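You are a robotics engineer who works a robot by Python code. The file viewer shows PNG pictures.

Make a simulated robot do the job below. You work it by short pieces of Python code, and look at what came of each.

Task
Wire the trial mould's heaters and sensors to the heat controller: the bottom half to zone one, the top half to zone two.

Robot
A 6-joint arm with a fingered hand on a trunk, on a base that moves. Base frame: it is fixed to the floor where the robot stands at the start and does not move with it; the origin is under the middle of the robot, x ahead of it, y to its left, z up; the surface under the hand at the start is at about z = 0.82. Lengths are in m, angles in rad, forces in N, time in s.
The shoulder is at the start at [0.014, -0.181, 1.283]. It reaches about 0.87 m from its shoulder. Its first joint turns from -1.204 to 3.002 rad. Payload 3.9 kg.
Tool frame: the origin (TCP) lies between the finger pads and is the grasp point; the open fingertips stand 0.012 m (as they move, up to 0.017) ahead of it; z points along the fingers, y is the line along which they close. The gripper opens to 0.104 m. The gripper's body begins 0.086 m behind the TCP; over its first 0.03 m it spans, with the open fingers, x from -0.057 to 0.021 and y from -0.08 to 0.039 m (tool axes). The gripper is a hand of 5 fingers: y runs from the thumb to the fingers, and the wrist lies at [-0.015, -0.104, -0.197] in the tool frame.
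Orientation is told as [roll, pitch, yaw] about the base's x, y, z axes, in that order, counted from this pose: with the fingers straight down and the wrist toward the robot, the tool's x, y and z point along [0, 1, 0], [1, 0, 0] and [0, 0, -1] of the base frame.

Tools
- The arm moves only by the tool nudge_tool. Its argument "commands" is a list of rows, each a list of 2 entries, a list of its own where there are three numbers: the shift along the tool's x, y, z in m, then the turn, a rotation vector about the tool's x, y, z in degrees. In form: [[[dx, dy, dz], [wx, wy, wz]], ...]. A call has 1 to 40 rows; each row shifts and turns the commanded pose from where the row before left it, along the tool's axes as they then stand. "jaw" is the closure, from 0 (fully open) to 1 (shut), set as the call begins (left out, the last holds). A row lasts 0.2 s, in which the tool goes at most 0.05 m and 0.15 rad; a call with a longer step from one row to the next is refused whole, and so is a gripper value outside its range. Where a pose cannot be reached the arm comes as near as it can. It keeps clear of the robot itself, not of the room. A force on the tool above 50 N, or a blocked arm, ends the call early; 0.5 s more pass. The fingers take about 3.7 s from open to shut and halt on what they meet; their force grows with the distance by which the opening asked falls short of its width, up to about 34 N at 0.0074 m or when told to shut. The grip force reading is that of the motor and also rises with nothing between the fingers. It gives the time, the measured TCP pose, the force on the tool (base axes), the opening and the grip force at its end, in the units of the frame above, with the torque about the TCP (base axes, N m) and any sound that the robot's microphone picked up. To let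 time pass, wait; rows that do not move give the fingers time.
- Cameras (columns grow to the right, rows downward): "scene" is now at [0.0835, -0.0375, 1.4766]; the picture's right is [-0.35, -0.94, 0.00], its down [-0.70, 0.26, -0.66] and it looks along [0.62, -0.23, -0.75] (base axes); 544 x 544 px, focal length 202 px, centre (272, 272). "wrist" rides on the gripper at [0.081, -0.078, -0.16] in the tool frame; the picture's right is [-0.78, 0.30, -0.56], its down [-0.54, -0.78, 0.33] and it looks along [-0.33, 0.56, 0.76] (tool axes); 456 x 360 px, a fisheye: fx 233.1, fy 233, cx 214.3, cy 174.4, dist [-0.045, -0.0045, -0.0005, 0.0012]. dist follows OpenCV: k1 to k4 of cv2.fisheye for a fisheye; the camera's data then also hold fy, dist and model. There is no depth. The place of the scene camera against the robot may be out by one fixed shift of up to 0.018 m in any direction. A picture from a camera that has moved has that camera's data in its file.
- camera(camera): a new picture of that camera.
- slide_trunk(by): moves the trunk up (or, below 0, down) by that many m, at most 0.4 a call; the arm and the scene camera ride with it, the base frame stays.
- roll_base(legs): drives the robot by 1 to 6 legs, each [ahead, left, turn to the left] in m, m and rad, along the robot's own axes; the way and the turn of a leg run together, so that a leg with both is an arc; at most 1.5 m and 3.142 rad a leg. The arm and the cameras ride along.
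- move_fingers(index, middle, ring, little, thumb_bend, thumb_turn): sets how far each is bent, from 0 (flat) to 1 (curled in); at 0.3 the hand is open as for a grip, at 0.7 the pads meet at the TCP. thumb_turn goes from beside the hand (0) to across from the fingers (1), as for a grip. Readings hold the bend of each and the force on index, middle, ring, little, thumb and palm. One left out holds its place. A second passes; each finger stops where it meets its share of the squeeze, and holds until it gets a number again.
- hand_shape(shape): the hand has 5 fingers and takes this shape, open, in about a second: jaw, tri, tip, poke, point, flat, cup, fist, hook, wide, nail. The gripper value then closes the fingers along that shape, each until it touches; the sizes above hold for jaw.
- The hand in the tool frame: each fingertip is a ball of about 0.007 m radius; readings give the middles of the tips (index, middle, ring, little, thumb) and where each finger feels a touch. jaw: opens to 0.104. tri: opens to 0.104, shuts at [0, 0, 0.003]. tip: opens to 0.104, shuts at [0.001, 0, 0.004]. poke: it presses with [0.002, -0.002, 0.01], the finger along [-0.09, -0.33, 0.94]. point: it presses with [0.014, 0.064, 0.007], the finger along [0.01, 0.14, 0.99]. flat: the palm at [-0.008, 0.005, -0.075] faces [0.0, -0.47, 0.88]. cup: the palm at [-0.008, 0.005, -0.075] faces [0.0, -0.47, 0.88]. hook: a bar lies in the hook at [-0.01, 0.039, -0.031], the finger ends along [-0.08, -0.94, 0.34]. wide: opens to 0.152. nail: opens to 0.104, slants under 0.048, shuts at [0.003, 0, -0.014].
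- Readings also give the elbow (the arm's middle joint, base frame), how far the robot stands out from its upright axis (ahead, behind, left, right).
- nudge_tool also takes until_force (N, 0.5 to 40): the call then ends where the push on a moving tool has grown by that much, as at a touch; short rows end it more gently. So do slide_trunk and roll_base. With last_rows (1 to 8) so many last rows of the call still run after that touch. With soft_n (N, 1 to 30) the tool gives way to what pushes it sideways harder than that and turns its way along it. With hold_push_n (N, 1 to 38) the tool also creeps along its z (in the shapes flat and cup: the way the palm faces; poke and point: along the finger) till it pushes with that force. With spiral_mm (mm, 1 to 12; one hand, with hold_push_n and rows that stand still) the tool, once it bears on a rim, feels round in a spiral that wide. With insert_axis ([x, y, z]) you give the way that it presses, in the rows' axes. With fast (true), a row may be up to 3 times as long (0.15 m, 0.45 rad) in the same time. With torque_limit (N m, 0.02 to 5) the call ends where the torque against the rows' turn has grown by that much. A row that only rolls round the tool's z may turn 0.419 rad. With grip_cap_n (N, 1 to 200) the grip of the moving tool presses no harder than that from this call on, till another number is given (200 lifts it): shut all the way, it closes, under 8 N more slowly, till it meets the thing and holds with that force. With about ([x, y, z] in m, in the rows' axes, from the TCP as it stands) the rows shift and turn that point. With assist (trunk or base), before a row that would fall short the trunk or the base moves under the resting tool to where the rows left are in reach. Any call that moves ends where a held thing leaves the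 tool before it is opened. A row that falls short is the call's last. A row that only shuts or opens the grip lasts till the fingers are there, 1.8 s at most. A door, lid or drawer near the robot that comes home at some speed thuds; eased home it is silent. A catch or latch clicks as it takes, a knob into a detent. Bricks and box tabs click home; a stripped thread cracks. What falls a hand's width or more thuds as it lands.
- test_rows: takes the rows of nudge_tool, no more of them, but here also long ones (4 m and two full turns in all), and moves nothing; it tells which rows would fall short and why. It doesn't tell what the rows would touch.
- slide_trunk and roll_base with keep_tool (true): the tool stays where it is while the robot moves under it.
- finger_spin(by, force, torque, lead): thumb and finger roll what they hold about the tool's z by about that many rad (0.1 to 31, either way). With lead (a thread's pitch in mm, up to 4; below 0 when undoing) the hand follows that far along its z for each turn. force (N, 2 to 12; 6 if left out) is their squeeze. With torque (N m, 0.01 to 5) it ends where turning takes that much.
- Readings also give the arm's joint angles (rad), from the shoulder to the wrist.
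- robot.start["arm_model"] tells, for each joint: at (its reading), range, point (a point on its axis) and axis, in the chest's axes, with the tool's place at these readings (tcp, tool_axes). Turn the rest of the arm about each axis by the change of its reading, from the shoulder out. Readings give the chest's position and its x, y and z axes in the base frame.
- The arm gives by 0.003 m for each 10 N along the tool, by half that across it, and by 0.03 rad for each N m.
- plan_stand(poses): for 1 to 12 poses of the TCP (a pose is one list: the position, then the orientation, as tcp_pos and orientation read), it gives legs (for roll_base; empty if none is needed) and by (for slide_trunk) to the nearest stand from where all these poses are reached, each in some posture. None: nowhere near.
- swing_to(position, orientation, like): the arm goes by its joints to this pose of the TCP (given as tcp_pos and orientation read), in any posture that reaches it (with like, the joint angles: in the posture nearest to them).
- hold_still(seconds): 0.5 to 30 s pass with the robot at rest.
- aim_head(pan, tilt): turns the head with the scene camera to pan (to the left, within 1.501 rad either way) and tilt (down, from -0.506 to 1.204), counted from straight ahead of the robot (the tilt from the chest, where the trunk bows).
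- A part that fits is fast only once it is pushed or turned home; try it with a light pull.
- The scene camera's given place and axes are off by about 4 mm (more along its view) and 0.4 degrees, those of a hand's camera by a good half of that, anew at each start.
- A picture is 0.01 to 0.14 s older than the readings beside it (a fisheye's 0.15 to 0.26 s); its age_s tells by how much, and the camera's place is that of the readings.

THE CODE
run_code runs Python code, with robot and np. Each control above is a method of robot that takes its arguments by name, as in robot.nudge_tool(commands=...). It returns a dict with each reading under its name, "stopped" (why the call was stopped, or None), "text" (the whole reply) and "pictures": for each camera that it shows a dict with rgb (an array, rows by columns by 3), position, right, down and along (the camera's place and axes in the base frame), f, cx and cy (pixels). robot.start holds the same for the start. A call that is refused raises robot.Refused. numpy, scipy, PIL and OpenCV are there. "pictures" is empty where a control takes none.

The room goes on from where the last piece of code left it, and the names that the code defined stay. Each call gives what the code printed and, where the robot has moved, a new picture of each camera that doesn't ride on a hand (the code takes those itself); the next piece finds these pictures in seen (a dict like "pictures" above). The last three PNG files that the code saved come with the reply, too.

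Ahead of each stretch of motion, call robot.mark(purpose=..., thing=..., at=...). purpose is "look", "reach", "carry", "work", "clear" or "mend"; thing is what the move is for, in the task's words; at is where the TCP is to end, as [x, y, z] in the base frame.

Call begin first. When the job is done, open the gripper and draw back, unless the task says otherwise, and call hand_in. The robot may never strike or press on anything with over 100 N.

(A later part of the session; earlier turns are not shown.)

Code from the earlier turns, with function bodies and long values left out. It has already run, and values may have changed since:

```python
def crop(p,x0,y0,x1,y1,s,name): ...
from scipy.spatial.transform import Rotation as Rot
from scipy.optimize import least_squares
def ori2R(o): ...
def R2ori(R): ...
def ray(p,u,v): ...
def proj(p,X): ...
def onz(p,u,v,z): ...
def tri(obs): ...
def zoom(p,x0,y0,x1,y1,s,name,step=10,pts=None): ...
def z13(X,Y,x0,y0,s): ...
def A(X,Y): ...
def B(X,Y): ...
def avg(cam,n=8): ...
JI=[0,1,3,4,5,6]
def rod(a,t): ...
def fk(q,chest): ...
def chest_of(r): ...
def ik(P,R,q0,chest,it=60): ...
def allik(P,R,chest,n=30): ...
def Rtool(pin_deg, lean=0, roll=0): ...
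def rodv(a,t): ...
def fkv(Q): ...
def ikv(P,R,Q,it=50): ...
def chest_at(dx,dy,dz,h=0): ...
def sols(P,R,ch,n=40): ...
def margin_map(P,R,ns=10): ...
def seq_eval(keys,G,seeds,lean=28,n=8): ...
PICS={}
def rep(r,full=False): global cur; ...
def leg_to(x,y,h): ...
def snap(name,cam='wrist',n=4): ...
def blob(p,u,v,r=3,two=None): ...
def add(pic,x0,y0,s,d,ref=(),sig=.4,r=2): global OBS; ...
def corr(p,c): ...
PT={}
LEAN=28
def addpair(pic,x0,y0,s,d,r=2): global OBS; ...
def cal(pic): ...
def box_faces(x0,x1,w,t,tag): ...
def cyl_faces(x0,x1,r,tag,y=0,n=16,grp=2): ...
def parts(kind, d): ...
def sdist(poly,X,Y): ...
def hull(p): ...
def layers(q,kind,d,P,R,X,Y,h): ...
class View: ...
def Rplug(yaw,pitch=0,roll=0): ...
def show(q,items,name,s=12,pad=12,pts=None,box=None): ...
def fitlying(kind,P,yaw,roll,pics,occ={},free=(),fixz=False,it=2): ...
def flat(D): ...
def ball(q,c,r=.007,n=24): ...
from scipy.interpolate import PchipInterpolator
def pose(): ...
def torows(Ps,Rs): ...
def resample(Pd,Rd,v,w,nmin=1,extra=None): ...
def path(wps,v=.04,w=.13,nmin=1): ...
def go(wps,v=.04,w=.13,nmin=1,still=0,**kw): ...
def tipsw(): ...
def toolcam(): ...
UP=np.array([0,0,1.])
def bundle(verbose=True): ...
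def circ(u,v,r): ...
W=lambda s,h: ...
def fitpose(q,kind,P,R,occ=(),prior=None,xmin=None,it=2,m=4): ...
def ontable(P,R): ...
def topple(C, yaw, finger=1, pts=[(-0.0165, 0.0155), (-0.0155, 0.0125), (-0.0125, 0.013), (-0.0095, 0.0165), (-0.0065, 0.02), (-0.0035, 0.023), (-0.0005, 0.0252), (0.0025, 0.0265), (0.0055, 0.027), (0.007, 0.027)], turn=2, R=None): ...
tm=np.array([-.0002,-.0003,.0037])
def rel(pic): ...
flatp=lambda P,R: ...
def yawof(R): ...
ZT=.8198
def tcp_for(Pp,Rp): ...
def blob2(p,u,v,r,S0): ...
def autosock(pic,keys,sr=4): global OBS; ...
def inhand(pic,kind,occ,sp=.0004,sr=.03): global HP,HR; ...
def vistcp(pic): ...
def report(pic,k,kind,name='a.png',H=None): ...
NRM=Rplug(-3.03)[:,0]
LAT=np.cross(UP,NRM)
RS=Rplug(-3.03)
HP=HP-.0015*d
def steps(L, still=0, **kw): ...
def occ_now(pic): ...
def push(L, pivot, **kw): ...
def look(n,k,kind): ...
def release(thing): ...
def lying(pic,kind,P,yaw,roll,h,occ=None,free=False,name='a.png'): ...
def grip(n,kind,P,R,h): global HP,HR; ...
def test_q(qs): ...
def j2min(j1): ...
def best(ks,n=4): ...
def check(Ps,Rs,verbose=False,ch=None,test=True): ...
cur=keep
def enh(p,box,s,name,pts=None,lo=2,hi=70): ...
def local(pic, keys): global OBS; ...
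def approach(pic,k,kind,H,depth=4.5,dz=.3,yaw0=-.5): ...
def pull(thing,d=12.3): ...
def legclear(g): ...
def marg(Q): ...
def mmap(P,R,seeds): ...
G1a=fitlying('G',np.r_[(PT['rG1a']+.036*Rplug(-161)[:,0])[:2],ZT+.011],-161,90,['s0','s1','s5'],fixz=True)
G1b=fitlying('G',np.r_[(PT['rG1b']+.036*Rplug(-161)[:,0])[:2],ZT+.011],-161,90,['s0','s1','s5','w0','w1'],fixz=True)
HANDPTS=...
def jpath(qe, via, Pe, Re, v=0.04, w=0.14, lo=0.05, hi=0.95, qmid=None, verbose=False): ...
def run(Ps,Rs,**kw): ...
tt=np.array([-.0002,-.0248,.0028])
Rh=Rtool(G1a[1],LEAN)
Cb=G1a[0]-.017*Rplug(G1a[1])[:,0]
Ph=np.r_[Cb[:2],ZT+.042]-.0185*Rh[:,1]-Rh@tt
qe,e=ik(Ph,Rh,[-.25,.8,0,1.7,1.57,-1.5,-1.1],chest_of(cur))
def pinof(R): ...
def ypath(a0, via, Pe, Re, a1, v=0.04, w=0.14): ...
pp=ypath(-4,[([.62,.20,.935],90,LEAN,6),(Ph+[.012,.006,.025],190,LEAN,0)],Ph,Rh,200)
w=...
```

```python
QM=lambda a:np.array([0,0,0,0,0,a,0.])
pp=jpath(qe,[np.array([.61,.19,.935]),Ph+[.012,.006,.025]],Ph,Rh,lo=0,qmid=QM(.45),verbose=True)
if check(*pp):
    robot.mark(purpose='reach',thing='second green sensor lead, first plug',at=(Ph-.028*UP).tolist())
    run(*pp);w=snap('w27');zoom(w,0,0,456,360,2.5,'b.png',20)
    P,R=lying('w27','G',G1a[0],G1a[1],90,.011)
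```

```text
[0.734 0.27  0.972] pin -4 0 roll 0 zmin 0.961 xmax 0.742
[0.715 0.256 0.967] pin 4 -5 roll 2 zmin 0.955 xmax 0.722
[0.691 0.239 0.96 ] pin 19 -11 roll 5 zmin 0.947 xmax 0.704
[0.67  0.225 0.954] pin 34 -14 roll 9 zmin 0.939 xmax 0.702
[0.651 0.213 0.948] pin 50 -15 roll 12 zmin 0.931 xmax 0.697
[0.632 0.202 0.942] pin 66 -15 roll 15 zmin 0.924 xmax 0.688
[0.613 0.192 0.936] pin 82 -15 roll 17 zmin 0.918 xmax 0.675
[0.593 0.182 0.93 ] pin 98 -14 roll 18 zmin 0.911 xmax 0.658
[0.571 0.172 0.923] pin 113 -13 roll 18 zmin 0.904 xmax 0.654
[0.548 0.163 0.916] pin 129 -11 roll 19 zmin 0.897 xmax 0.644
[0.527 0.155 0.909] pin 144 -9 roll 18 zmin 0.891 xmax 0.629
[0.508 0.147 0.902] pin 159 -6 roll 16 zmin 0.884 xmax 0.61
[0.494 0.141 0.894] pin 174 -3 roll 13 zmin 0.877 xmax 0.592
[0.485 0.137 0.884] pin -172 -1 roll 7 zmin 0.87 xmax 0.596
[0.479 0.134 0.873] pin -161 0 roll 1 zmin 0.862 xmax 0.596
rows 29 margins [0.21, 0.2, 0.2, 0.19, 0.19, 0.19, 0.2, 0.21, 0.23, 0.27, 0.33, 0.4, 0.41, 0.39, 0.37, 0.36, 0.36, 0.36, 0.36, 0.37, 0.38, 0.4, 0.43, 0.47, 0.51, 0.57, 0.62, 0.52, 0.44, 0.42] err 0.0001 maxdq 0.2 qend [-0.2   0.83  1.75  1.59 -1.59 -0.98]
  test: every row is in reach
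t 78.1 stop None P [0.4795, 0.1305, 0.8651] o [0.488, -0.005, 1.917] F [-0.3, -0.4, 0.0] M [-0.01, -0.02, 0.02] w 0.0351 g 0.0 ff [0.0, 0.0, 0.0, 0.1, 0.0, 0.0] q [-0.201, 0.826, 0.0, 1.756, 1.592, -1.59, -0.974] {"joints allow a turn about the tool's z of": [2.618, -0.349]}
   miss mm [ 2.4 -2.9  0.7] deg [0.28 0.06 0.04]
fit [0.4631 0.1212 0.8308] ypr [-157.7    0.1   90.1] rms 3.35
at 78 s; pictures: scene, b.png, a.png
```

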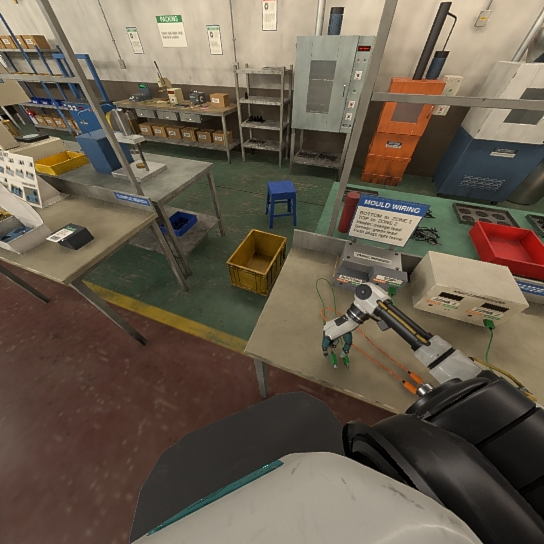

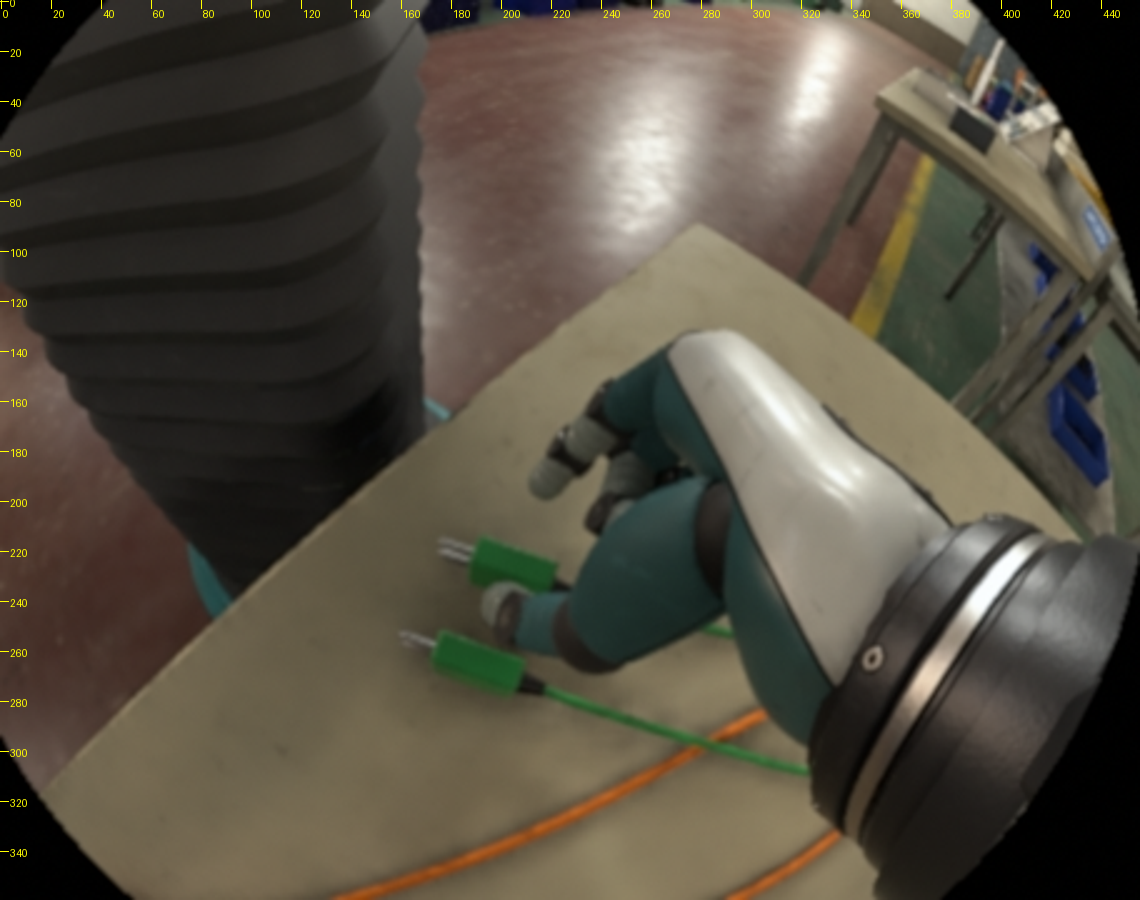

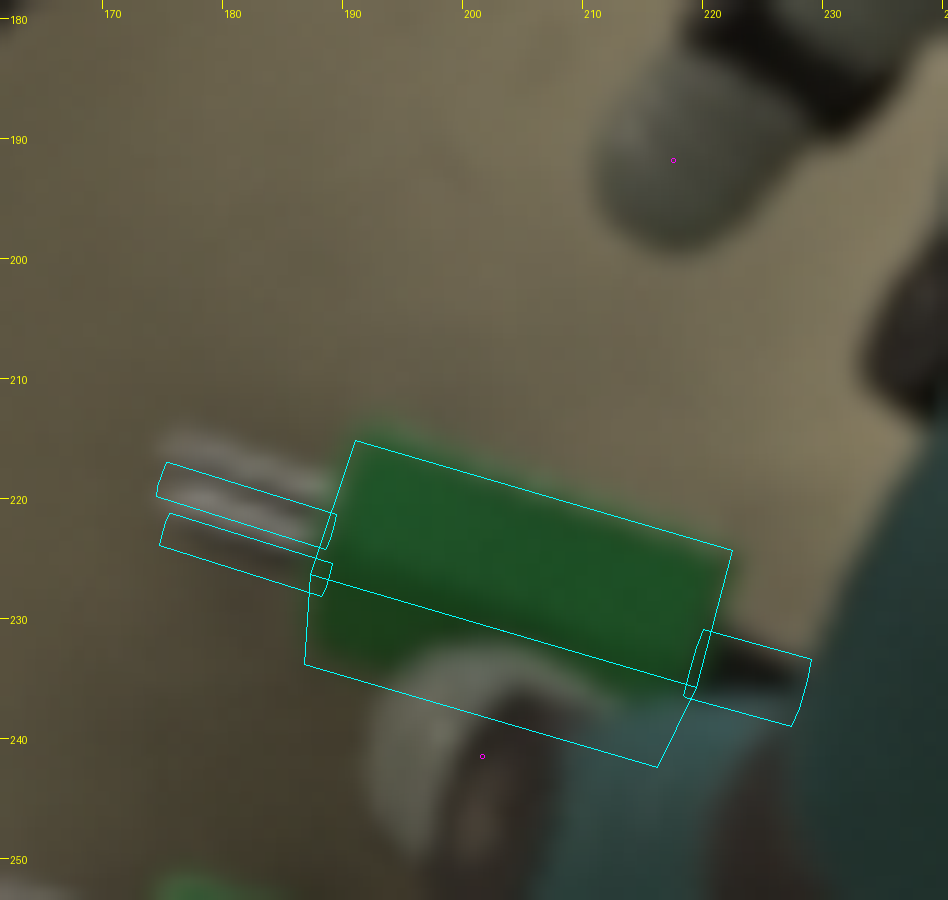

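```python
P,R=lying('w27','G',P+.0016*Rh[:,1],-160.3,90,.011)
Pb,Rb=lying('w27','G',G1b[0]+(P-G1a[0]),-161,90,.011,name='c.png')
TOPT=[(-.018,.033),(-.018,.024),(-.0175,.017),(-.016,.0138),(-.013,.0143),(-.010,.0178),(-.007,.0208),(-.0035,.023),(0,.024),(.004,.0243),(.008,.024),(.012,.0235),(.0155,.023)]
if abs(yawof(R)+160.5)<3:
    robot.mark(purpose='work',thing='green sensor plug: lay it flat to match the socket',at=[.465,.165,.846])
    topple(P-.018*R[:,0],yawof(R),finger=1,pts=TOPT,turn=3)
    w=snap('w28');zoom(w,140,150,270,290,8,'b.png')
```

```text
fit [0.4621 0.1233 0.8308] ypr [-163.8   -0.    89.8] rms 2.98
fit [0.4756 0.0851 0.8308] ypr [-162.8    0.    89.9] rms 2.65
at 78 s; pictures: a.png, c.png
```

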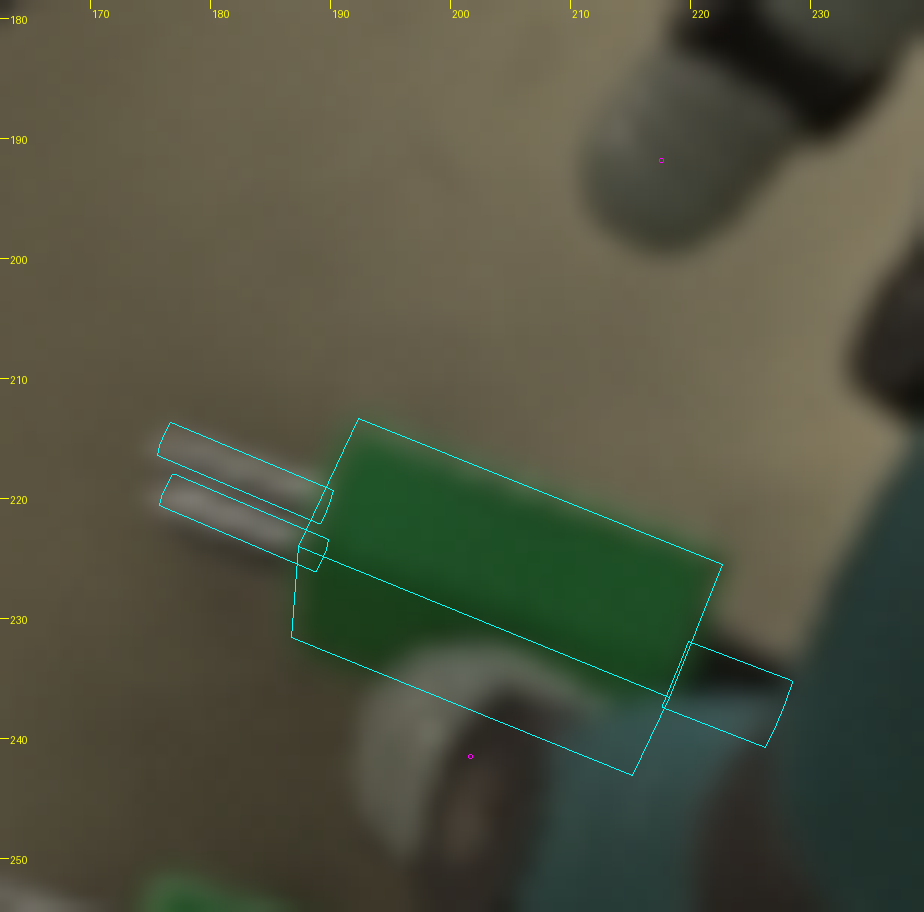

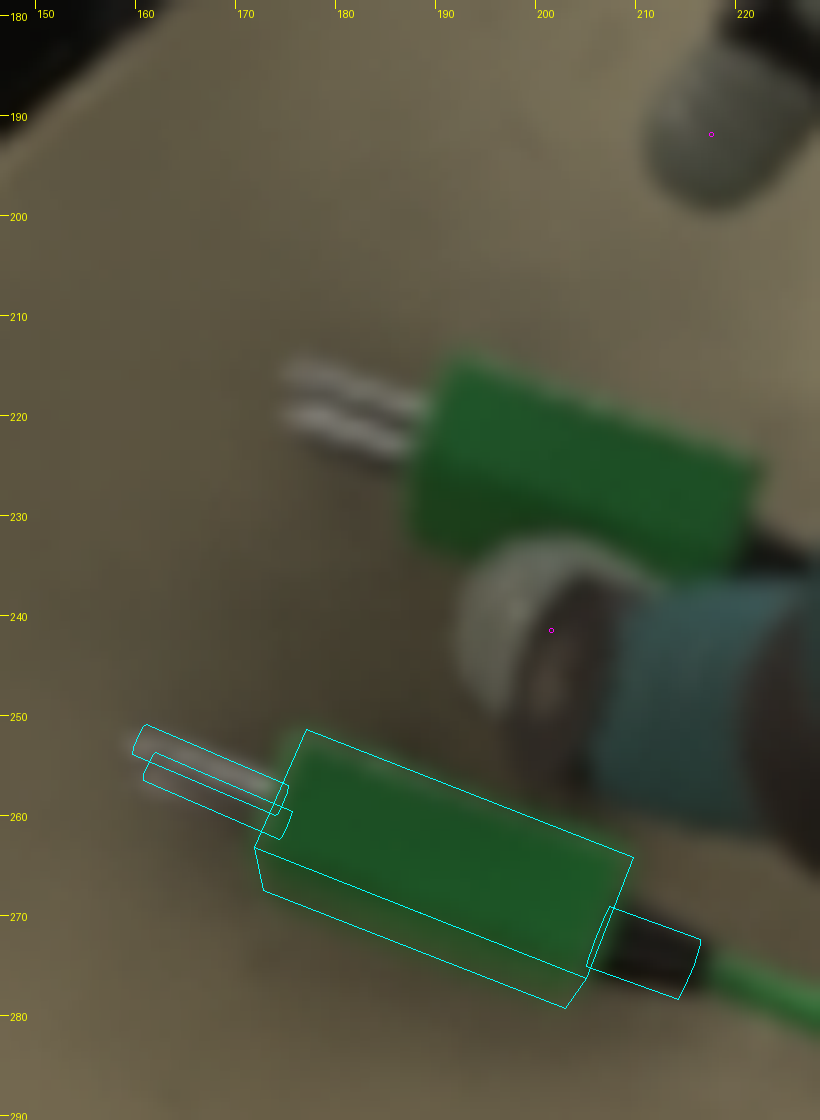

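```python
robot.mark(purpose='work',thing='green sensor plug: lay it flat to match the socket',at=[.465,.165,.846])
topple(P-.018*R[:,0],-162,finger=1,pts=TOPT,turn=3)
w=snap('w28');zoom(w,140,150,270,290,8,'b.png')
```

```text
t 81.1 stop None P [0.4686, 0.1682, 0.8441] o [0.489, 0.003, 1.887] F [0.1, -0.8, 2.2] M [-0.04, 0.0, 0.02] w 0.035 g 0.0 ff [0.0, 0.0, 0.0, 0.0, 2.2, 0.1] q [-0.15, 0.67, 0.0, 1.754, 1.44, -1.637, -0.918] {'touch': [None, None, None, None, [-0.0041, -0.0264, 0.0111]], "joints allow a turn about the tool's z of": [2.094, -0.349]}
miss [ 0.0009  0.001  -0.0016] [[0.459  0.1911 0.8403]
 [0.4756 0.1441 0.8412]]
at 81 s; pictures: scene, b.png
```

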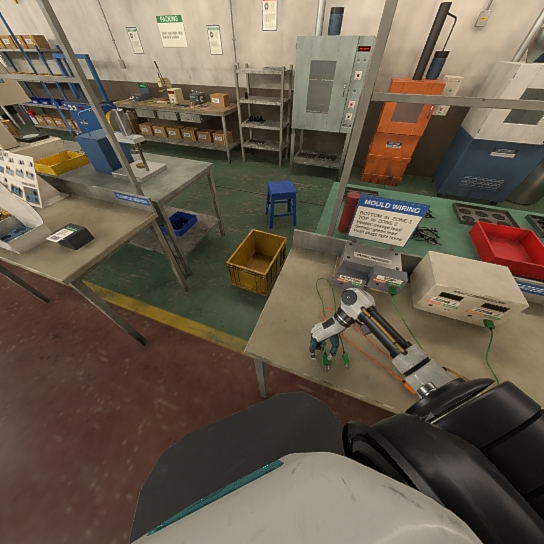

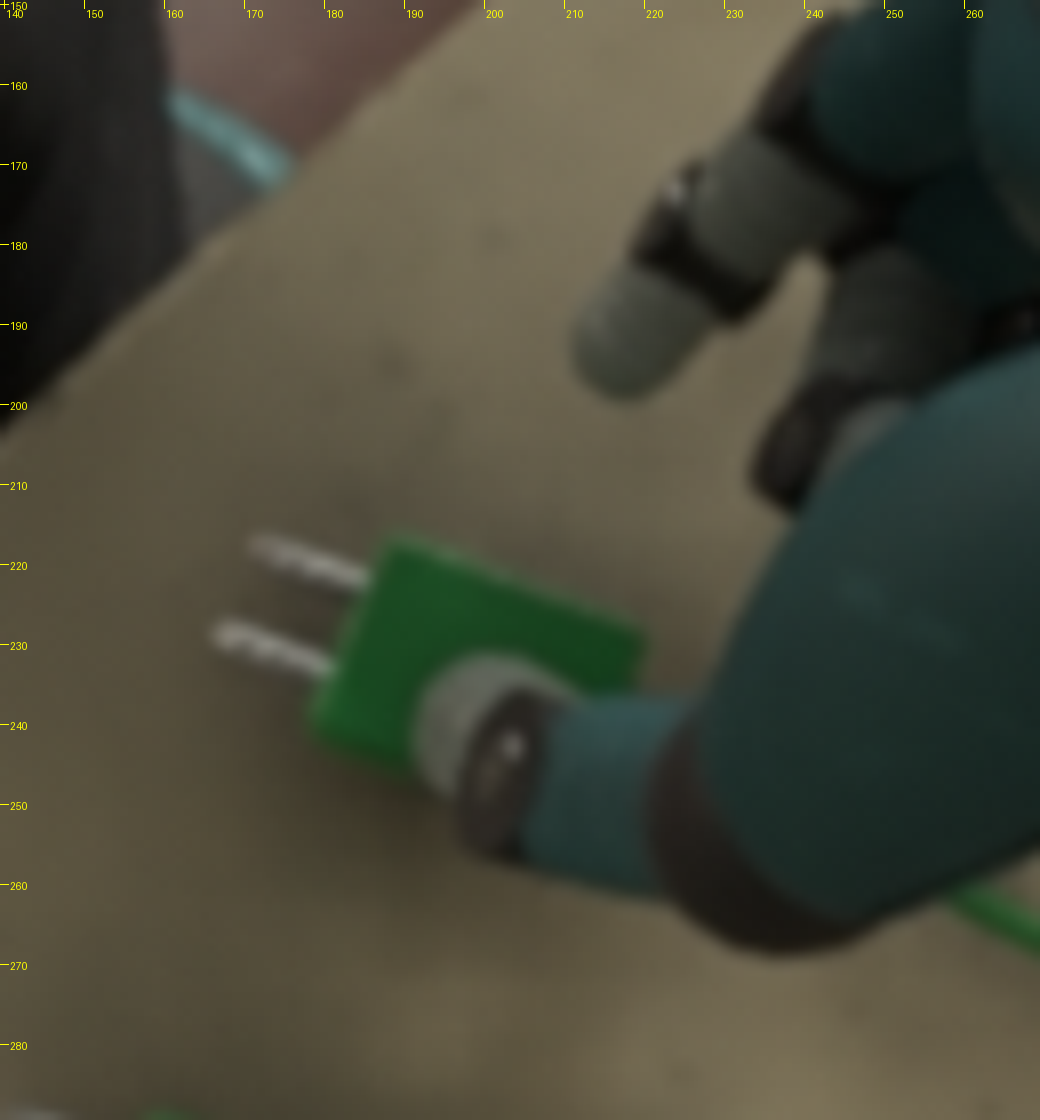

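```python
q=rel('w28');P,R=lying('w28','G',onz(q,184,228,ZT+.006),-163,0,.006)
Rg=Rtool(yawof(R),LEAN);Cg=P-.018*R[:,0];Cg[2]=ZT+.021;P0,Ra=pose();Pn=Cg-Rg@tm
robot.mark(purpose='reach',thing='second green sensor lead, first plug',at=(Pn-.011*UP).tolist())
go([(P0*.9+Pn*.1+.004*UP,Ra),(Pn,Rg)],nmin=4)
w=snap('w29');P,R=lying('w29','G',P,yawof(R),0,.006);print('tips in plug',(tipsw()-P)@R)
```

```text
fit [0.454  0.1484 0.8258] ypr [-165.9   -0.1   -0.2] rms 3.37
t 82.4 stop None P [0.4716, 0.1517, 0.8453] o [0.484, 0.002, 1.82] F [-0.8, 0.2, -0.3] M [-0.02, 0.03, -0.01] w 0.0349 g 0.1 ff [0.1, 0.0, 0.0, 0.1, 0.0, 0.0] q [-0.213, 0.754, 0.0, 1.761, 1.517, -1.525, -0.908] {"joints allow a turn about the tool's z of": [2.269, -0.524]}
   miss mm [-1.3 -1.8  1.1] deg [-0.05 -0.29  0.18]
fit [0.4538 0.1467 0.8257] ypr [-165.7   -0.1   -0.1] rms 3.25
tips in plug [[-0.0165 -0.0253  0.0158]
 [-0.0176  0.0246  0.0168]]
at 82 s; pictures: scene, a.png
```

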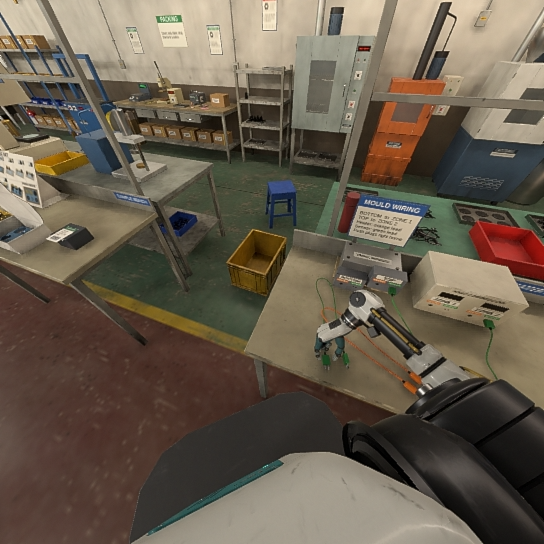

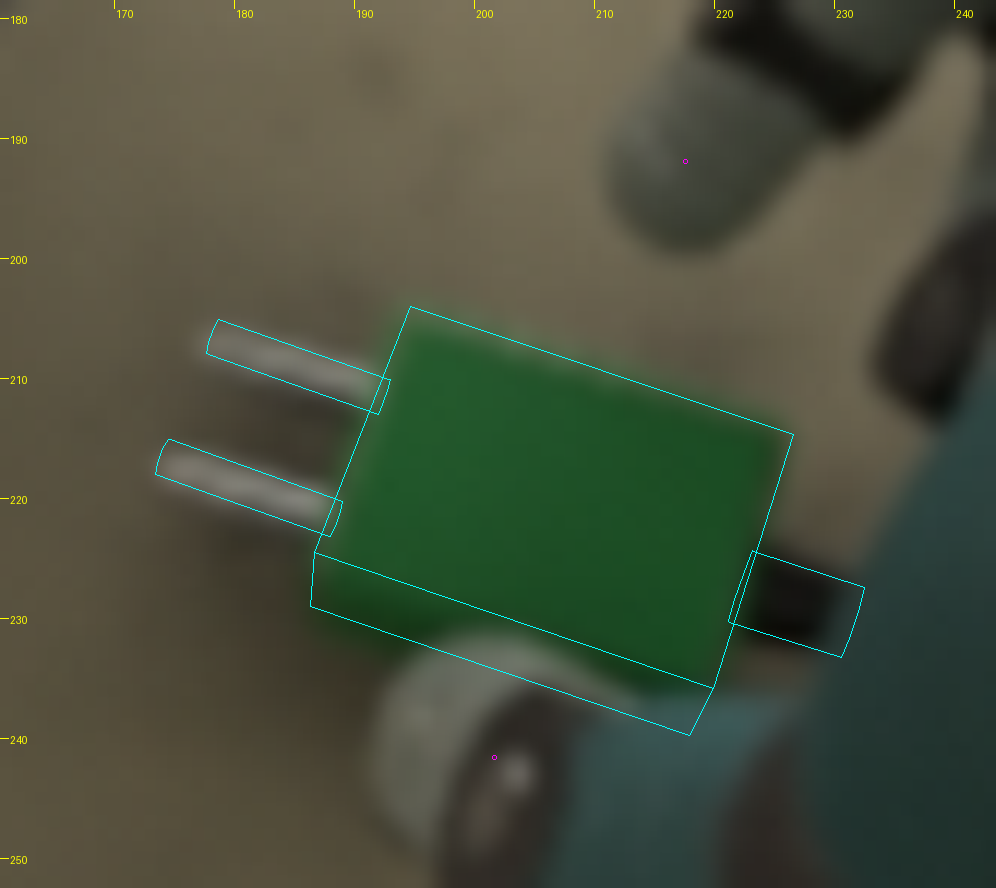

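```python
def descend(P,R,back=.0175,h=.0085):
    Rg=Rtool(yawof(R),LEAN);Cg=P-back*R[:,0];Cg[2]=ZT+h;Pn=Cg-Rg@tm
    go([(Pn+.007*UP,Rg),(Pn,Rg)],v=.004,until_force=2.);print(tipsw())
descend(P,R)
if cur.get('touch'):
    ok=grip('w30','G',P,R,.006);print(ok,HP)
    P0,Ra=pose();Pt,Rt=tcp_for(PT['BS']-.04*NRM+.001*UP,RS)
    qe,e=ik(Pt,Rt,[.3,.4,0,1.1,-.4,-1.5,2.4],chest_of(cur))
    pp=jpath(qe,[P0+[.004,0,.035],np.array([.57,.125,.935]),Pt+[-.03,.003,.035]],Pt,Rt,lo=.08,hi=.92,qmid=QM(.45),verbose=True,w=.13);check(*pp)
```

```text
t 84.2 stop stopped in row 6: the force on the tool changed by as much as was asked; the commanded pose now lies on the row's line, as far along as the tool got P [0.4734, 0.152, 0.8318] o [0.492, 0.003, 1.819] F [-0.3, -0.6, 1.4] M [-0.05, -0.02, -0.02] w 0.0348 g 0.1 ff [0.2, 0.0, 0.0, 0.0, 0.9, 0.0] q [-0.187, 0.71, 0.0, 1.709, 1.484, -1.553, -0.939] {'touch': [None, None, None, None, [-0.0052, -0.0268, 0.0115]], "joints allow a turn about the tool's z of": [2.443, -0.524], 'stopped in row 6': "the force on the tool changed by as much as was asked; the commanded pose now lies on the row's line, as far along as the tool got"}
   miss mm [1.2 0.3 0.1] deg [-0.21  0.14 -0.07]
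[[0.4654 0.1755 0.828 ]
 [0.4787 0.1274 0.8289]]
t 85.7 stop None P [0.4733, 0.152, 0.8317] o [0.492, 0.003, 1.819] F [1.2, -0.1, 0.0] M [-0.04, -0.03, 0.0] w 0.0208 g 15.6 ff [14.2, 0.0, 0.0, 0.0, 14.3, 0.1] q [-0.187, 0.71, 0.0, 1.709, 1.482, -1.553, -0.939] {'mean force': [-0.08, -0.08, 0.8], 'touch': [[0.0018, 0.0119, 0.0034], None, None, None, [0.0014, -0.0125, 0.0033]], "joints allow a turn about the tool's z of": [2.443, -0.524]}
fit [0.4543 0.1473 0.8257] ypr [-165.6   -0.1   -0.2] rms 3.94
tips in plug [[-0.015394141101117443, -0.015993517188235613, 0.004091430892206021], [-0.018100688762887, 0.01791785094145174, 0.003607993897972986]]
True [0.0145 0.0001 0.0145]
[0.473 0.152 0.832] pin -166 0 roll 0 zmin 0.821 xmax 0.59
[0.475 0.152 0.856] pin -171 0 roll 3 zmin 0.844 xmax 0.589
[0.479 0.152 0.872] pin 176 0 roll 10 zmin 0.858 xmax 0.583
[0.491 0.149 0.889] pin 162 -3 roll 15 zmin 0.872 xmax 0.594
[0.508 0.144 0.906] pin 148 -5 roll 18 zmin 0.888 xmax 0.613
[0.528 0.138 0.92 ] pin 133 -8 roll 19 zmin 0.901 xmax 0.628
[0.549 0.131 0.931] pin 119 -10 roll 19 zmin 0.912 xmax 0.639
[0.57  0.125 0.935] pin 104 -11 roll 19 zmin 0.916 xmax 0.643
[0.591 0.119 0.933] pin 89 -12 roll 18 zmin 0.914 xmax 0.655
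[0.616 0.111 0.929] pin 74 -13 roll 17 zmin 0.91 xmax 0.676
[0.642 0.102 0.921] pin 59 -14 roll 15 zmin 0.904 xmax 0.694
[0.668 0.094 0.913] pin 43 -14 roll 13 zmin 0.896 xmax 0.708
[0.691 0.087 0.903] pin 28 -12 roll 9 zmin 0.888 xmax 0.715
[0.71  0.084 0.893] pin 14 -8 roll 5 zmin 0.88 xmax 0.719
[0.726 0.082 0.88 ] pin 0 -2 roll 1 zmin 0.868 xmax 0.731
[0.739 0.081 0.858] pin -3 0 roll 0 zmin 0.847 xmax 0.747
rows 30 margins [0.45, 0.47, 0.54, 0.63, 0.57, 0.51, 0.46, 0.42, 0.38, 0.36, 0.33, 0.3, 0.29, 0.27, 0.27, 0.27, 0.3, 0.36, 0.37, 0.32, 0.2, 0.13, 0.0, 0.0, 0.0, 0.0, 0.0, 0.0, 0.0, 0.0, 0.0] err 0.2652 maxdq 0.53 qend [-1.15  2.57  1.71  1.15 -0.94  3.  ]
  test: would fall short: row 9, 10, 11, 12, 13 (row 9: the arm can't take that pose from this posture; short by 0.014 m and 0.14 rad; another posture of the arm reaches the last pose; with assist the robot looks for a place from which the rows are in reach)
at 86 s; pictures: scene, c.png
```

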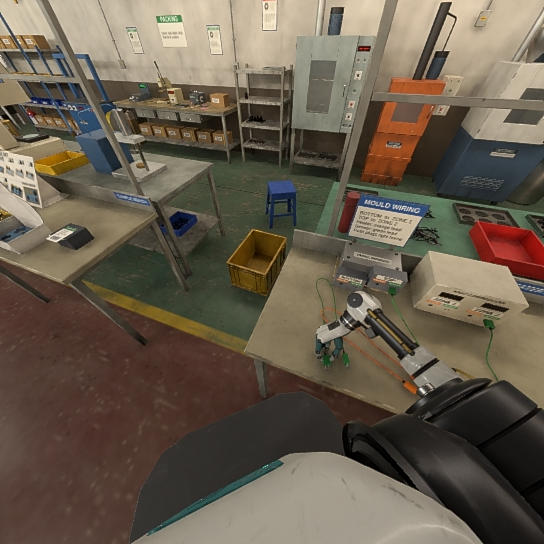

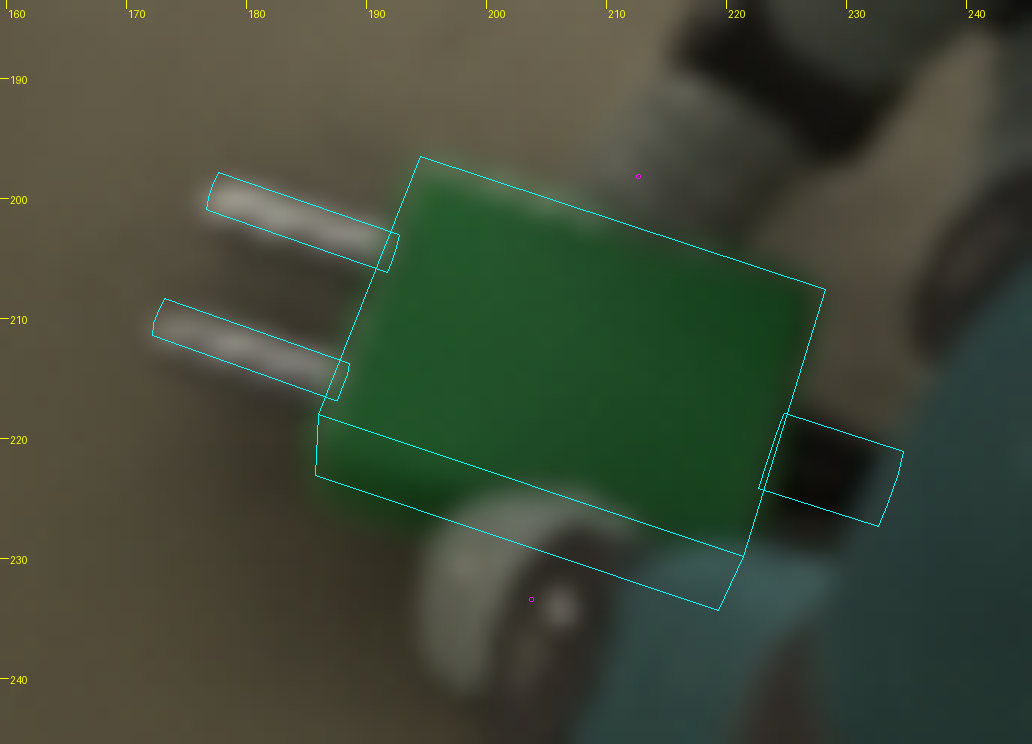

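```python
def detJ(Q):
    p,Rq,pts,axs=fkv(Q);return np.linalg.det(np.concatenate([np.cross(axs,p[:,None]-pts),axs],2))
def opath(qe,via,Pe,Re,v=.04,w=.13,lo=.06,hi=.94,verbose=True,wp=60,nb=6):
    ch=chest_of(cur);P0,Ra=pose();q0,_=ik(P0,Ra,cur['joint angles'],ch);Ps=np.array([P0]+list(via)+[Pe]);N=41
    t=np.r_[0,np.cumsum(np.sqrt(np.linalg.norm(np.diff(Ps,axis=0),axis=1)))];sp=PchipInterpolator(t/t[-1],Ps)
    def mk(x,td):
        s=np.clip((td-lo)/(hi-lo),0,1);s=.4*s+.6*s*s*(3-2*s);Q=q0+np.outer(s,qe-q0);Q[:,JI]+=np.sin(np.pi*np.outer(td,np.arange(1,nb+1)))@x.reshape(nb,6);return Q
    td=np.linspace(0,1,N);Pd=sp(td);d0=detJ(np.array([q0,qe]));sg=np.sign(d0[0]);dm=min(np.abs(d0).min()*.85,.02);wt=wp*(1+6*np.abs(2*td-1)**4)
    def f(x):
        Q=mk(x,td);p,Rq,_,_=fkv(Q);P=p@ch[1].T+ch[0];Rr=Rot.from_matrix(ch[1]@Rq);dr=(Rr[1:]*Rr[:-1].inv()).as_rotvec();tm_=(td[1:]+td[:-1])/2
        return np.r_[((P-Pd)*wt[:,None]).ravel(),(dr*(8*(1+1.5*np.abs(2*tm_-1)**8))[:,None]).ravel(),np.diff(dr,axis=0).ravel()*20,np.diff(Q,axis=0).ravel()*5,np.maximum(0,dm-sg*detJ(Q))/dm*6,np.maximum(0,.15-marg(Q))*15]
    x=least_squares(f,np.zeros(6*nb),max_nfev=30).x;td=np.linspace(0,1,161);Q=mk(x,td);p,Rq,_,_=fkv(Q);P=p@ch[1].T+ch[0]
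    P+=np.outer(1-td,P0-P[0])+np.outer(td,Pe-P[-1]);print('det ends',d0,'min',(sg*detJ(Q)).min(),'margin',marg(Q).min(),'dev',np.linalg.norm(P-sp(td),axis=1).max())
    Ps,Rs=resample(P,Rot.from_matrix(ch[1]@Rq),v,w,extra=np.abs(np.diff(Q,axis=0)).max(1)/.22);Rs[0]=Ra;Rs[-1]=Re
    if verbose:
        for i in sorted(set(list(range(0,len(Ps),3))+[1,2,len(Ps)-3,len(Ps)-2,len(Ps)-1])):
            P,R=Ps[i],Rs[i];a_=R@[np.cos(.49),0,np.sin(.49)];X=HANDPTS@R.T+P;print(i,P.round(3),'pin',round(np.degrees(np.arctan2(a_[1],a_[0]))),round(np.degrees(np.arcsin(a_[2]))),'roll',round(np.degrees(np.arcsin(-R[2,1]))),'zmin',X[:,2].min().round(3),'xmax',X[:,0].max().round(3))
    return Ps,Rs
pp=opath(qe,[P0+[.004,0,.035],np.array([.57,.135,.925]),Pt+[-.03,.003,.03]],Pt,Rt);check(*pp)
```

```text
det ends [-0.0246 -0.0375] min 0.019400220972813017 margin 0.1468044400600037 dev 0.002764096828376814
0 [0.473 0.152 0.832] pin -166 0 roll 0 zmin 0.821 xmax 0.59
1 [0.473 0.152 0.84 ] pin -168 1 roll 2 zmin 0.829 xmax 0.59
2 [0.474 0.152 0.85 ] pin -172 3 roll 6 zmin 0.837 xmax 0.592
3 [0.476 0.152 0.858] pin -177 6 roll 11 zmin 0.844 xmax 0.594
6 [0.489 0.151 0.885] pin 166 10 roll 27 zmin 0.863 xmax 0.605
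9 [0.522 0.145 0.909] pin 148 6 roll 41 zmin 0.882 xmax 0.636
12 [0.561 0.138 0.923] pin 129 -2 roll 51 zmin 0.897 xmax 0.67
15 [0.595 0.129 0.922] pin 111 -14 roll 51 zmin 0.895 xmax 0.688
18 [0.628 0.115 0.915] pin 90 -25 roll 41 zmin 0.889 xmax 0.715
21 [0.662 0.1   0.907] pin 66 -31 roll 28 zmin 0.885 xmax 0.738
24 [0.692 0.088 0.898] pin 42 -28 roll 16 zmin 0.88 xmax 0.747
27 [0.714 0.083 0.884] pin 20 -18 roll 7 zmin 0.87 xmax 0.747
30 [0.733 0.081 0.871] pin 2 -5 roll 2 zmin 0.859 xmax 0.741
31 [0.737 0.081 0.862] pin -1 -2 roll 1 zmin 0.851 xmax 0.743
32 [0.739 0.081 0.858] pin -3 0 roll 0 zmin 0.847 xmax 0.747
rows 32 margins [0.45, 0.45, 0.45, 0.44, 0.41, 0.38, 0.34, 0.3, 0.26, 0.23, 0.2, 0.18, 0.16, 0.15, 0.15, 0.15, 0.15, 0.16, 0.16, 0.17, 0.19, 0.2, 0.21, 0.23, 0.25, 0.28, 0.3, 0.33, 0.36, 0.39, 0.42, 0.42, 0.41] err 0.0001 maxdq 0.15 qend [ 0.18  0.33  1.27 -0.46 -1.54  2.42]
  test: every row is in reach
at 86 s; pictures: scene
```

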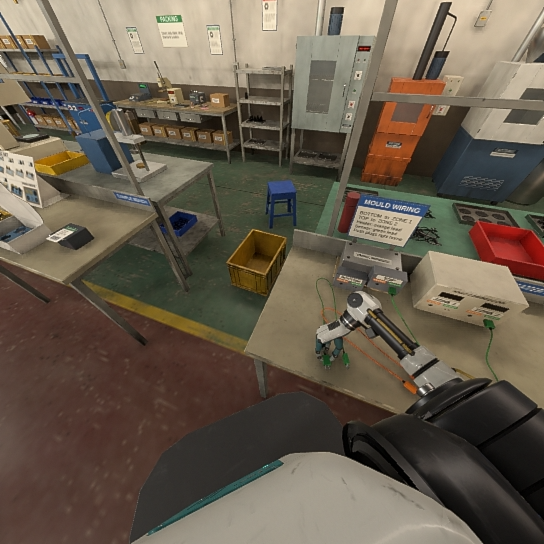

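```python
def opath(qe,via,Pe,Re,v=.04,w=.13,lo=.06,hi=.94,verbose=True,wp=60,nb=6,dmax=.01):
    ch=chest_of(cur);P0,Ra=pose();q0,_=ik(P0,Ra,cur['joint angles'],ch);Ps=np.array([P0]+list(via)+[Pe]);N=41
    t=np.r_[0,np.cumsum(np.sqrt(np.linalg.norm(np.diff(Ps,axis=0),axis=1)))];sp=PchipInterpolator(t/t[-1],Ps)
    def mk(x,td):
        s=np.clip((td-lo)/(hi-lo),0,1);s=.4*s+.6*s*s*(3-2*s);Q=q0+np.outer(s,qe-q0);Q[:,JI]+=np.sin(np.pi*np.outer(td,np.arange(1,nb+1)))@x.reshape(nb,6);return Q
    td=np.linspace(0,1,N);Pd=sp(td);d0=detJ(np.array([q0,qe]));sg=np.sign(d0[0]);dm=min(np.abs(d0).min()*.85,dmax);wt=wp*(1+6*np.abs(2*td-1)**4)
    def f(x):
        Q=mk(x,td);p,Rq,_,_=fkv(Q);P=p@ch[1].T+ch[0];Rr=Rot.from_matrix(ch[1]@Rq);dr=(Rr[1:]*Rr[:-1].inv()).as_rotvec();tm_=(td[1:]+td[:-1])/2
        return np.r_[((P-Pd)*wt[:,None]).ravel(),(dr*(8*(1+2.5*np.abs(2*tm_-1)**8))[:,None]).ravel(),np.diff(dr,axis=0).ravel()*20,np.diff(Q,axis=0).ravel()*5,np.maximum(0,dm-sg*detJ(Q))/dm*6,np.maximum(0,.15-marg(Q))*15]
    x=least_squares(f,np.zeros(6*nb),max_nfev=30).x;td=np.linspace(0,1,161);Q=mk(x,td);p,Rq,_,_=fkv(Q);P=p@ch[1].T+ch[0]
    P+=np.outer(1-td,P0-P[0])+np.outer(td,Pe-P[-1]);print('det ends',d0,'min',(sg*detJ(Q)).min().round(4),'margin',marg(Q).min().round(2),'dev',np.linalg.norm(P-sp(td),axis=1).max().round(4))
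    Ps,Rs=resample(P,Rot.from_matrix(ch[1]@Rq),v,w,extra=np.abs(np.diff(Q,axis=0)).max(1)/.22);Rs[0]=Ra;Rs[-1]=Re
    if verbose:
        for i in sorted(set(list(range(0,len(Ps),3))+[1,2,len(Ps)-3,len(Ps)-2,len(Ps)-1])):
            P,R=Ps[i],Rs[i];a_=R@[np.cos(.49),0,np.sin(.49)];X=HANDPTS@R.T+P;print(i,P.round(3),'pin',round(np.degrees(np.arctan2(a_[1],a_[0]))),round(np.degrees(np.arcsin(a_[2]))),'roll',round(np.degrees(np.arcsin(-R[2,1]))),'zmin',X[:,2].min().round(3),'xmax',X[:,0].max().round(3))
    return Ps,Rs
pp=opath(qe,[P0+[.004,0,.035],np.array([.58,.145,.925]),Pt+[-.03,.005,.03]],Pt,Rt)
if check(*pp):
    robot.mark(purpose='carry',thing='green sensor plug to the BOTTOM half sensor socket',at=(Pt+.04*NRM).tolist())
    run(*pp);print(cur['fingertips'])
    w=snap('w31',n=10);zoom(w,0,0,456,360,2.5,'b.png',20);s=snap('s7','scene');zoom(s,280,250,520,420,5,'c.png',20)
```

```text
det ends [-0.0246 -0.0375] min 0.01 margin 0.4 dev 0.0017
0 [0.473 0.152 0.832] pin -166 0 roll 0 zmin 0.821 xmax 0.59
1 [0.473 0.152 0.843] pin -168 0 roll 2 zmin 0.831 xmax 0.588
2 [0.475 0.152 0.852] pin -172 0 roll 7 zmin 0.839 xmax 0.587
3 [0.477 0.152 0.861] pin -177 0 roll 12 zmin 0.846 xmax 0.586
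6 [0.492 0.152 0.887] pin 165 -3 roll 24 zmin 0.867 xmax 0.596
9 [0.527 0.15  0.909] pin 146 -12 roll 30 zmin 0.886 xmax 0.633
12 [0.564 0.147 0.923] pin 125 -20 roll 27 zmin 0.901 xmax 0.659
15 [0.597 0.141 0.924] pin 102 -24 roll 22 zmin 0.903 xmax 0.669
18 [0.63  0.126 0.916] pin 77 -25 roll 15 zmin 0.898 xmax 0.694
21 [0.666 0.107 0.908] pin 53 -22 roll 9 zmin 0.892 xmax 0.715
24 [0.697 0.09  0.896] pin 31 -15 roll 4 zmin 0.883 xmax 0.725
27 [0.721 0.083 0.879] pin 10 -7 roll 2 zmin 0.867 xmax 0.729
28 [0.729 0.082 0.873] pin 3 -3 roll 1 zmin 0.862 xmax 0.735
29 [0.735 0.081 0.866] pin -1 -1 roll 1 zmin 0.855 xmax 0.741
30 [0.739 0.081 0.858] pin -3 0 roll 0 zmin 0.847 xmax 0.747
rows 30 margins [0.45, 0.49, 0.52, 0.54, 0.55, 0.52, 0.49, 0.46, 0.44, 0.42, 0.41, 0.4, 0.4, 0.41, 0.42, 0.43, 0.45, 0.45, 0.43, 0.43, 0.42, 0.42, 0.41, 0.41, 0.41, 0.41, 0.42, 0.42, 0.42, 0.41, 0.41] err 0.0001 maxdq 0.17 qend [ 0.18  0.33  1.27 -0.46 -1.54  2.42]
  test: every row is in reach
t 92.7 stop None P [0.7377, 0.0811, 0.8587] o [0.492, 0.01, -1.631] F [0.9, -0.9, -0.5] M [0.0, -0.01, -0.01] w 0.0199 g 15.8 ff [14.2, 0.0, 0.0, 0.1, 14.3, 0.1] q [0.173, 0.33, 0.0, 1.292, -0.457, -1.553, 2.417] {'touch': [[0.002, 0.0124, 0.0034], None, None, None, [0.0026, -0.0131, 0.0037]], "joints allow a turn about the tool's z of": [0.698, -5.411]}
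   miss mm [-1.7  0.4  0.6] deg [ 0.2  -0.14 -0.26]
[[0.0018, 0.0163, 0.0038], [-0.0075, -0.0021, -0.0593], [-0.0247, -0.004, -0.0665], [-0.037, -0.0049, -0.0708], [0.0021, -0.0183, 0.002]]
at 93 s; pictures: scene, b.png, c.png
```

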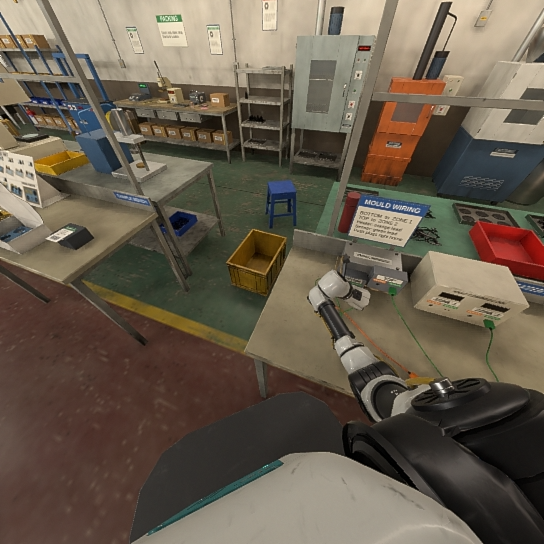

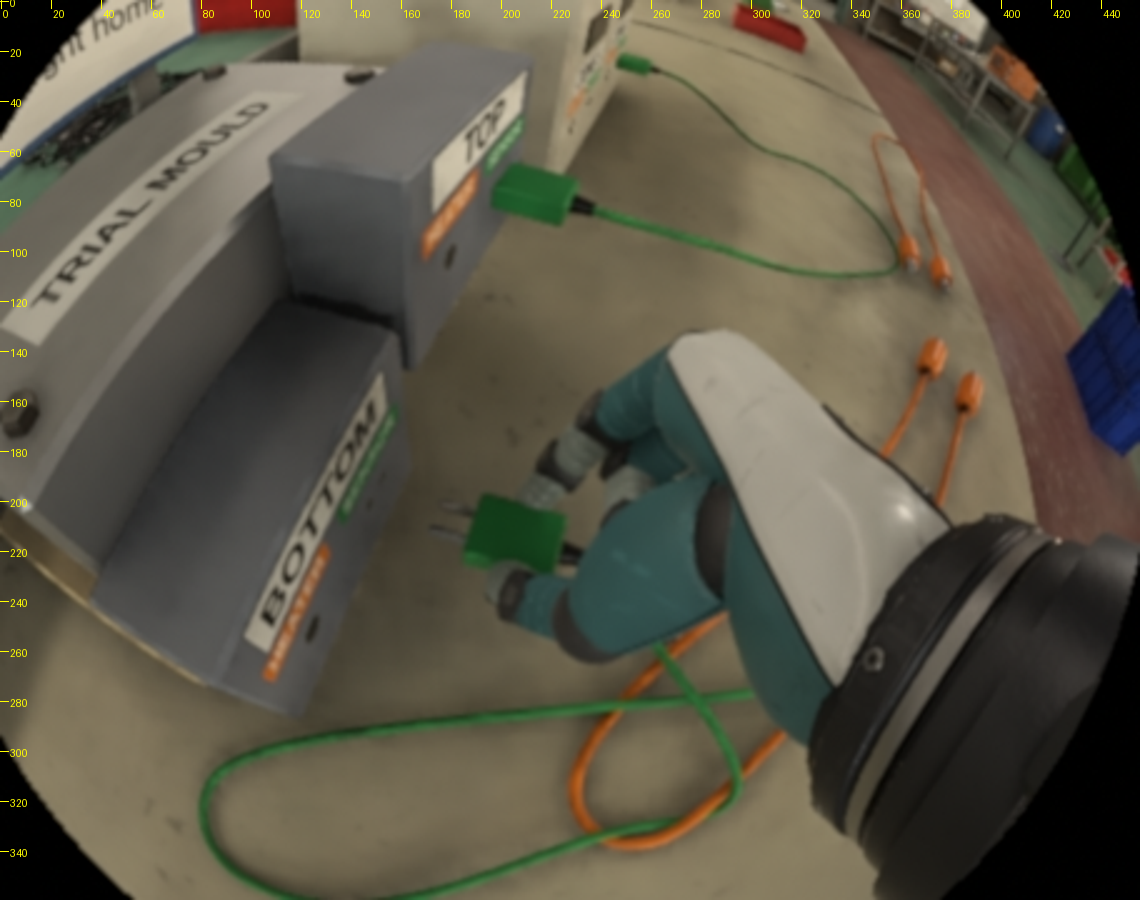

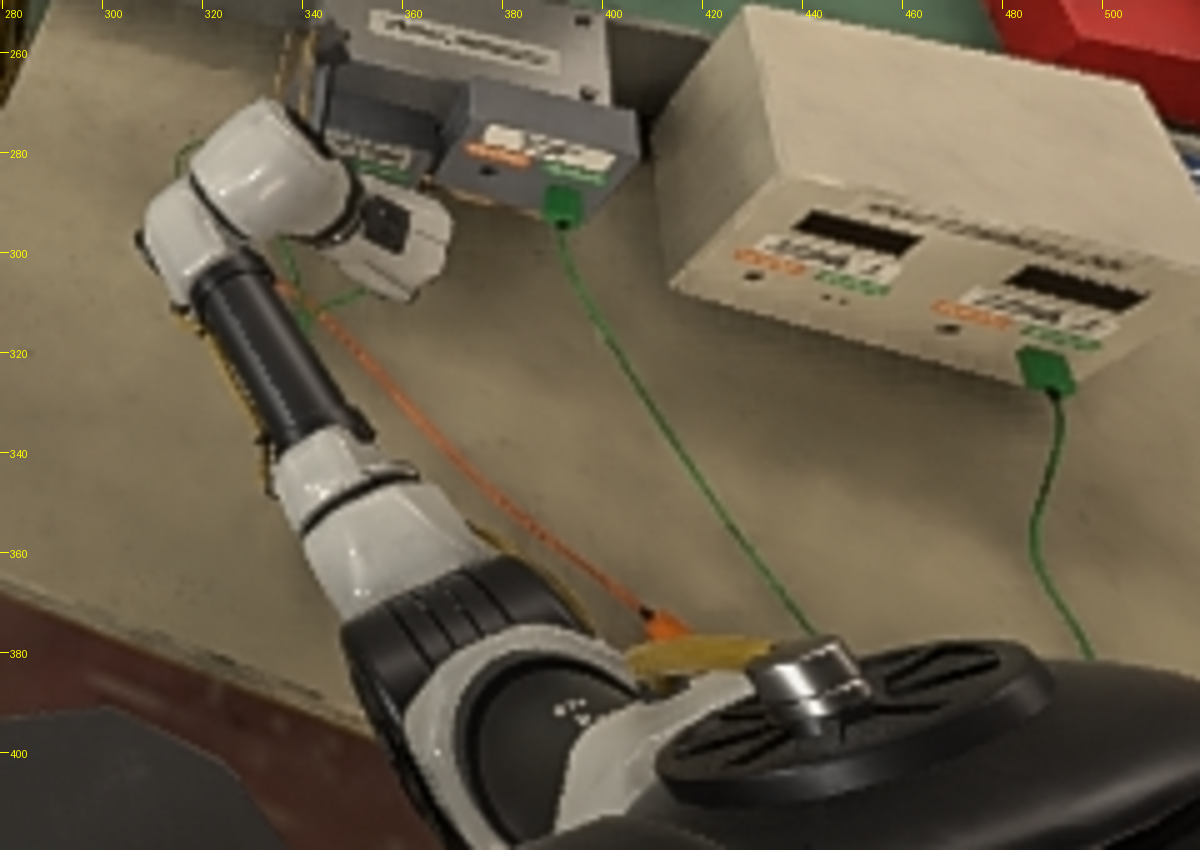

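```python
autosock('w31',['BH','TH'],5);local('w31',['BH','TH']);autosock('w31',['BS'],1)
enh(PICS['w31'],(110,175,180,265),12,'b.png',proj(cal('w31'),np.array([PT['BH'],PT['BS']+.0054*LAT,PT['BS']-.0054*LAT])),hi=65)
H=inhand('w31','G',occ_now('w31'));report('w31','BS','G','a.png',H)
```

```text
BH [1.8 1.1]; TH [ 2.1 -0.3]; 
local shift mm [1.9 0.2] res [ 0.18 -0.42 -0.16  0.69]
BS [-0.1 -0.3]; 
fit [0.7585 0.081  0.853 ] ypr [ 0.8 -0.4  0.3] rms 2.5
 slip mm [1.2 1.2 0.3] deg [ 0.1 -0.3  4.1]
vis-read [ 2.7 -0.1  0.3] tip-socket (in,left,up) mm [-23.7   2.6   2.2] face [-37.9   1.6   2.2] ypr [ 4.  -0.2  0.2]
at 93 s; pictures: b.png, a.png
```

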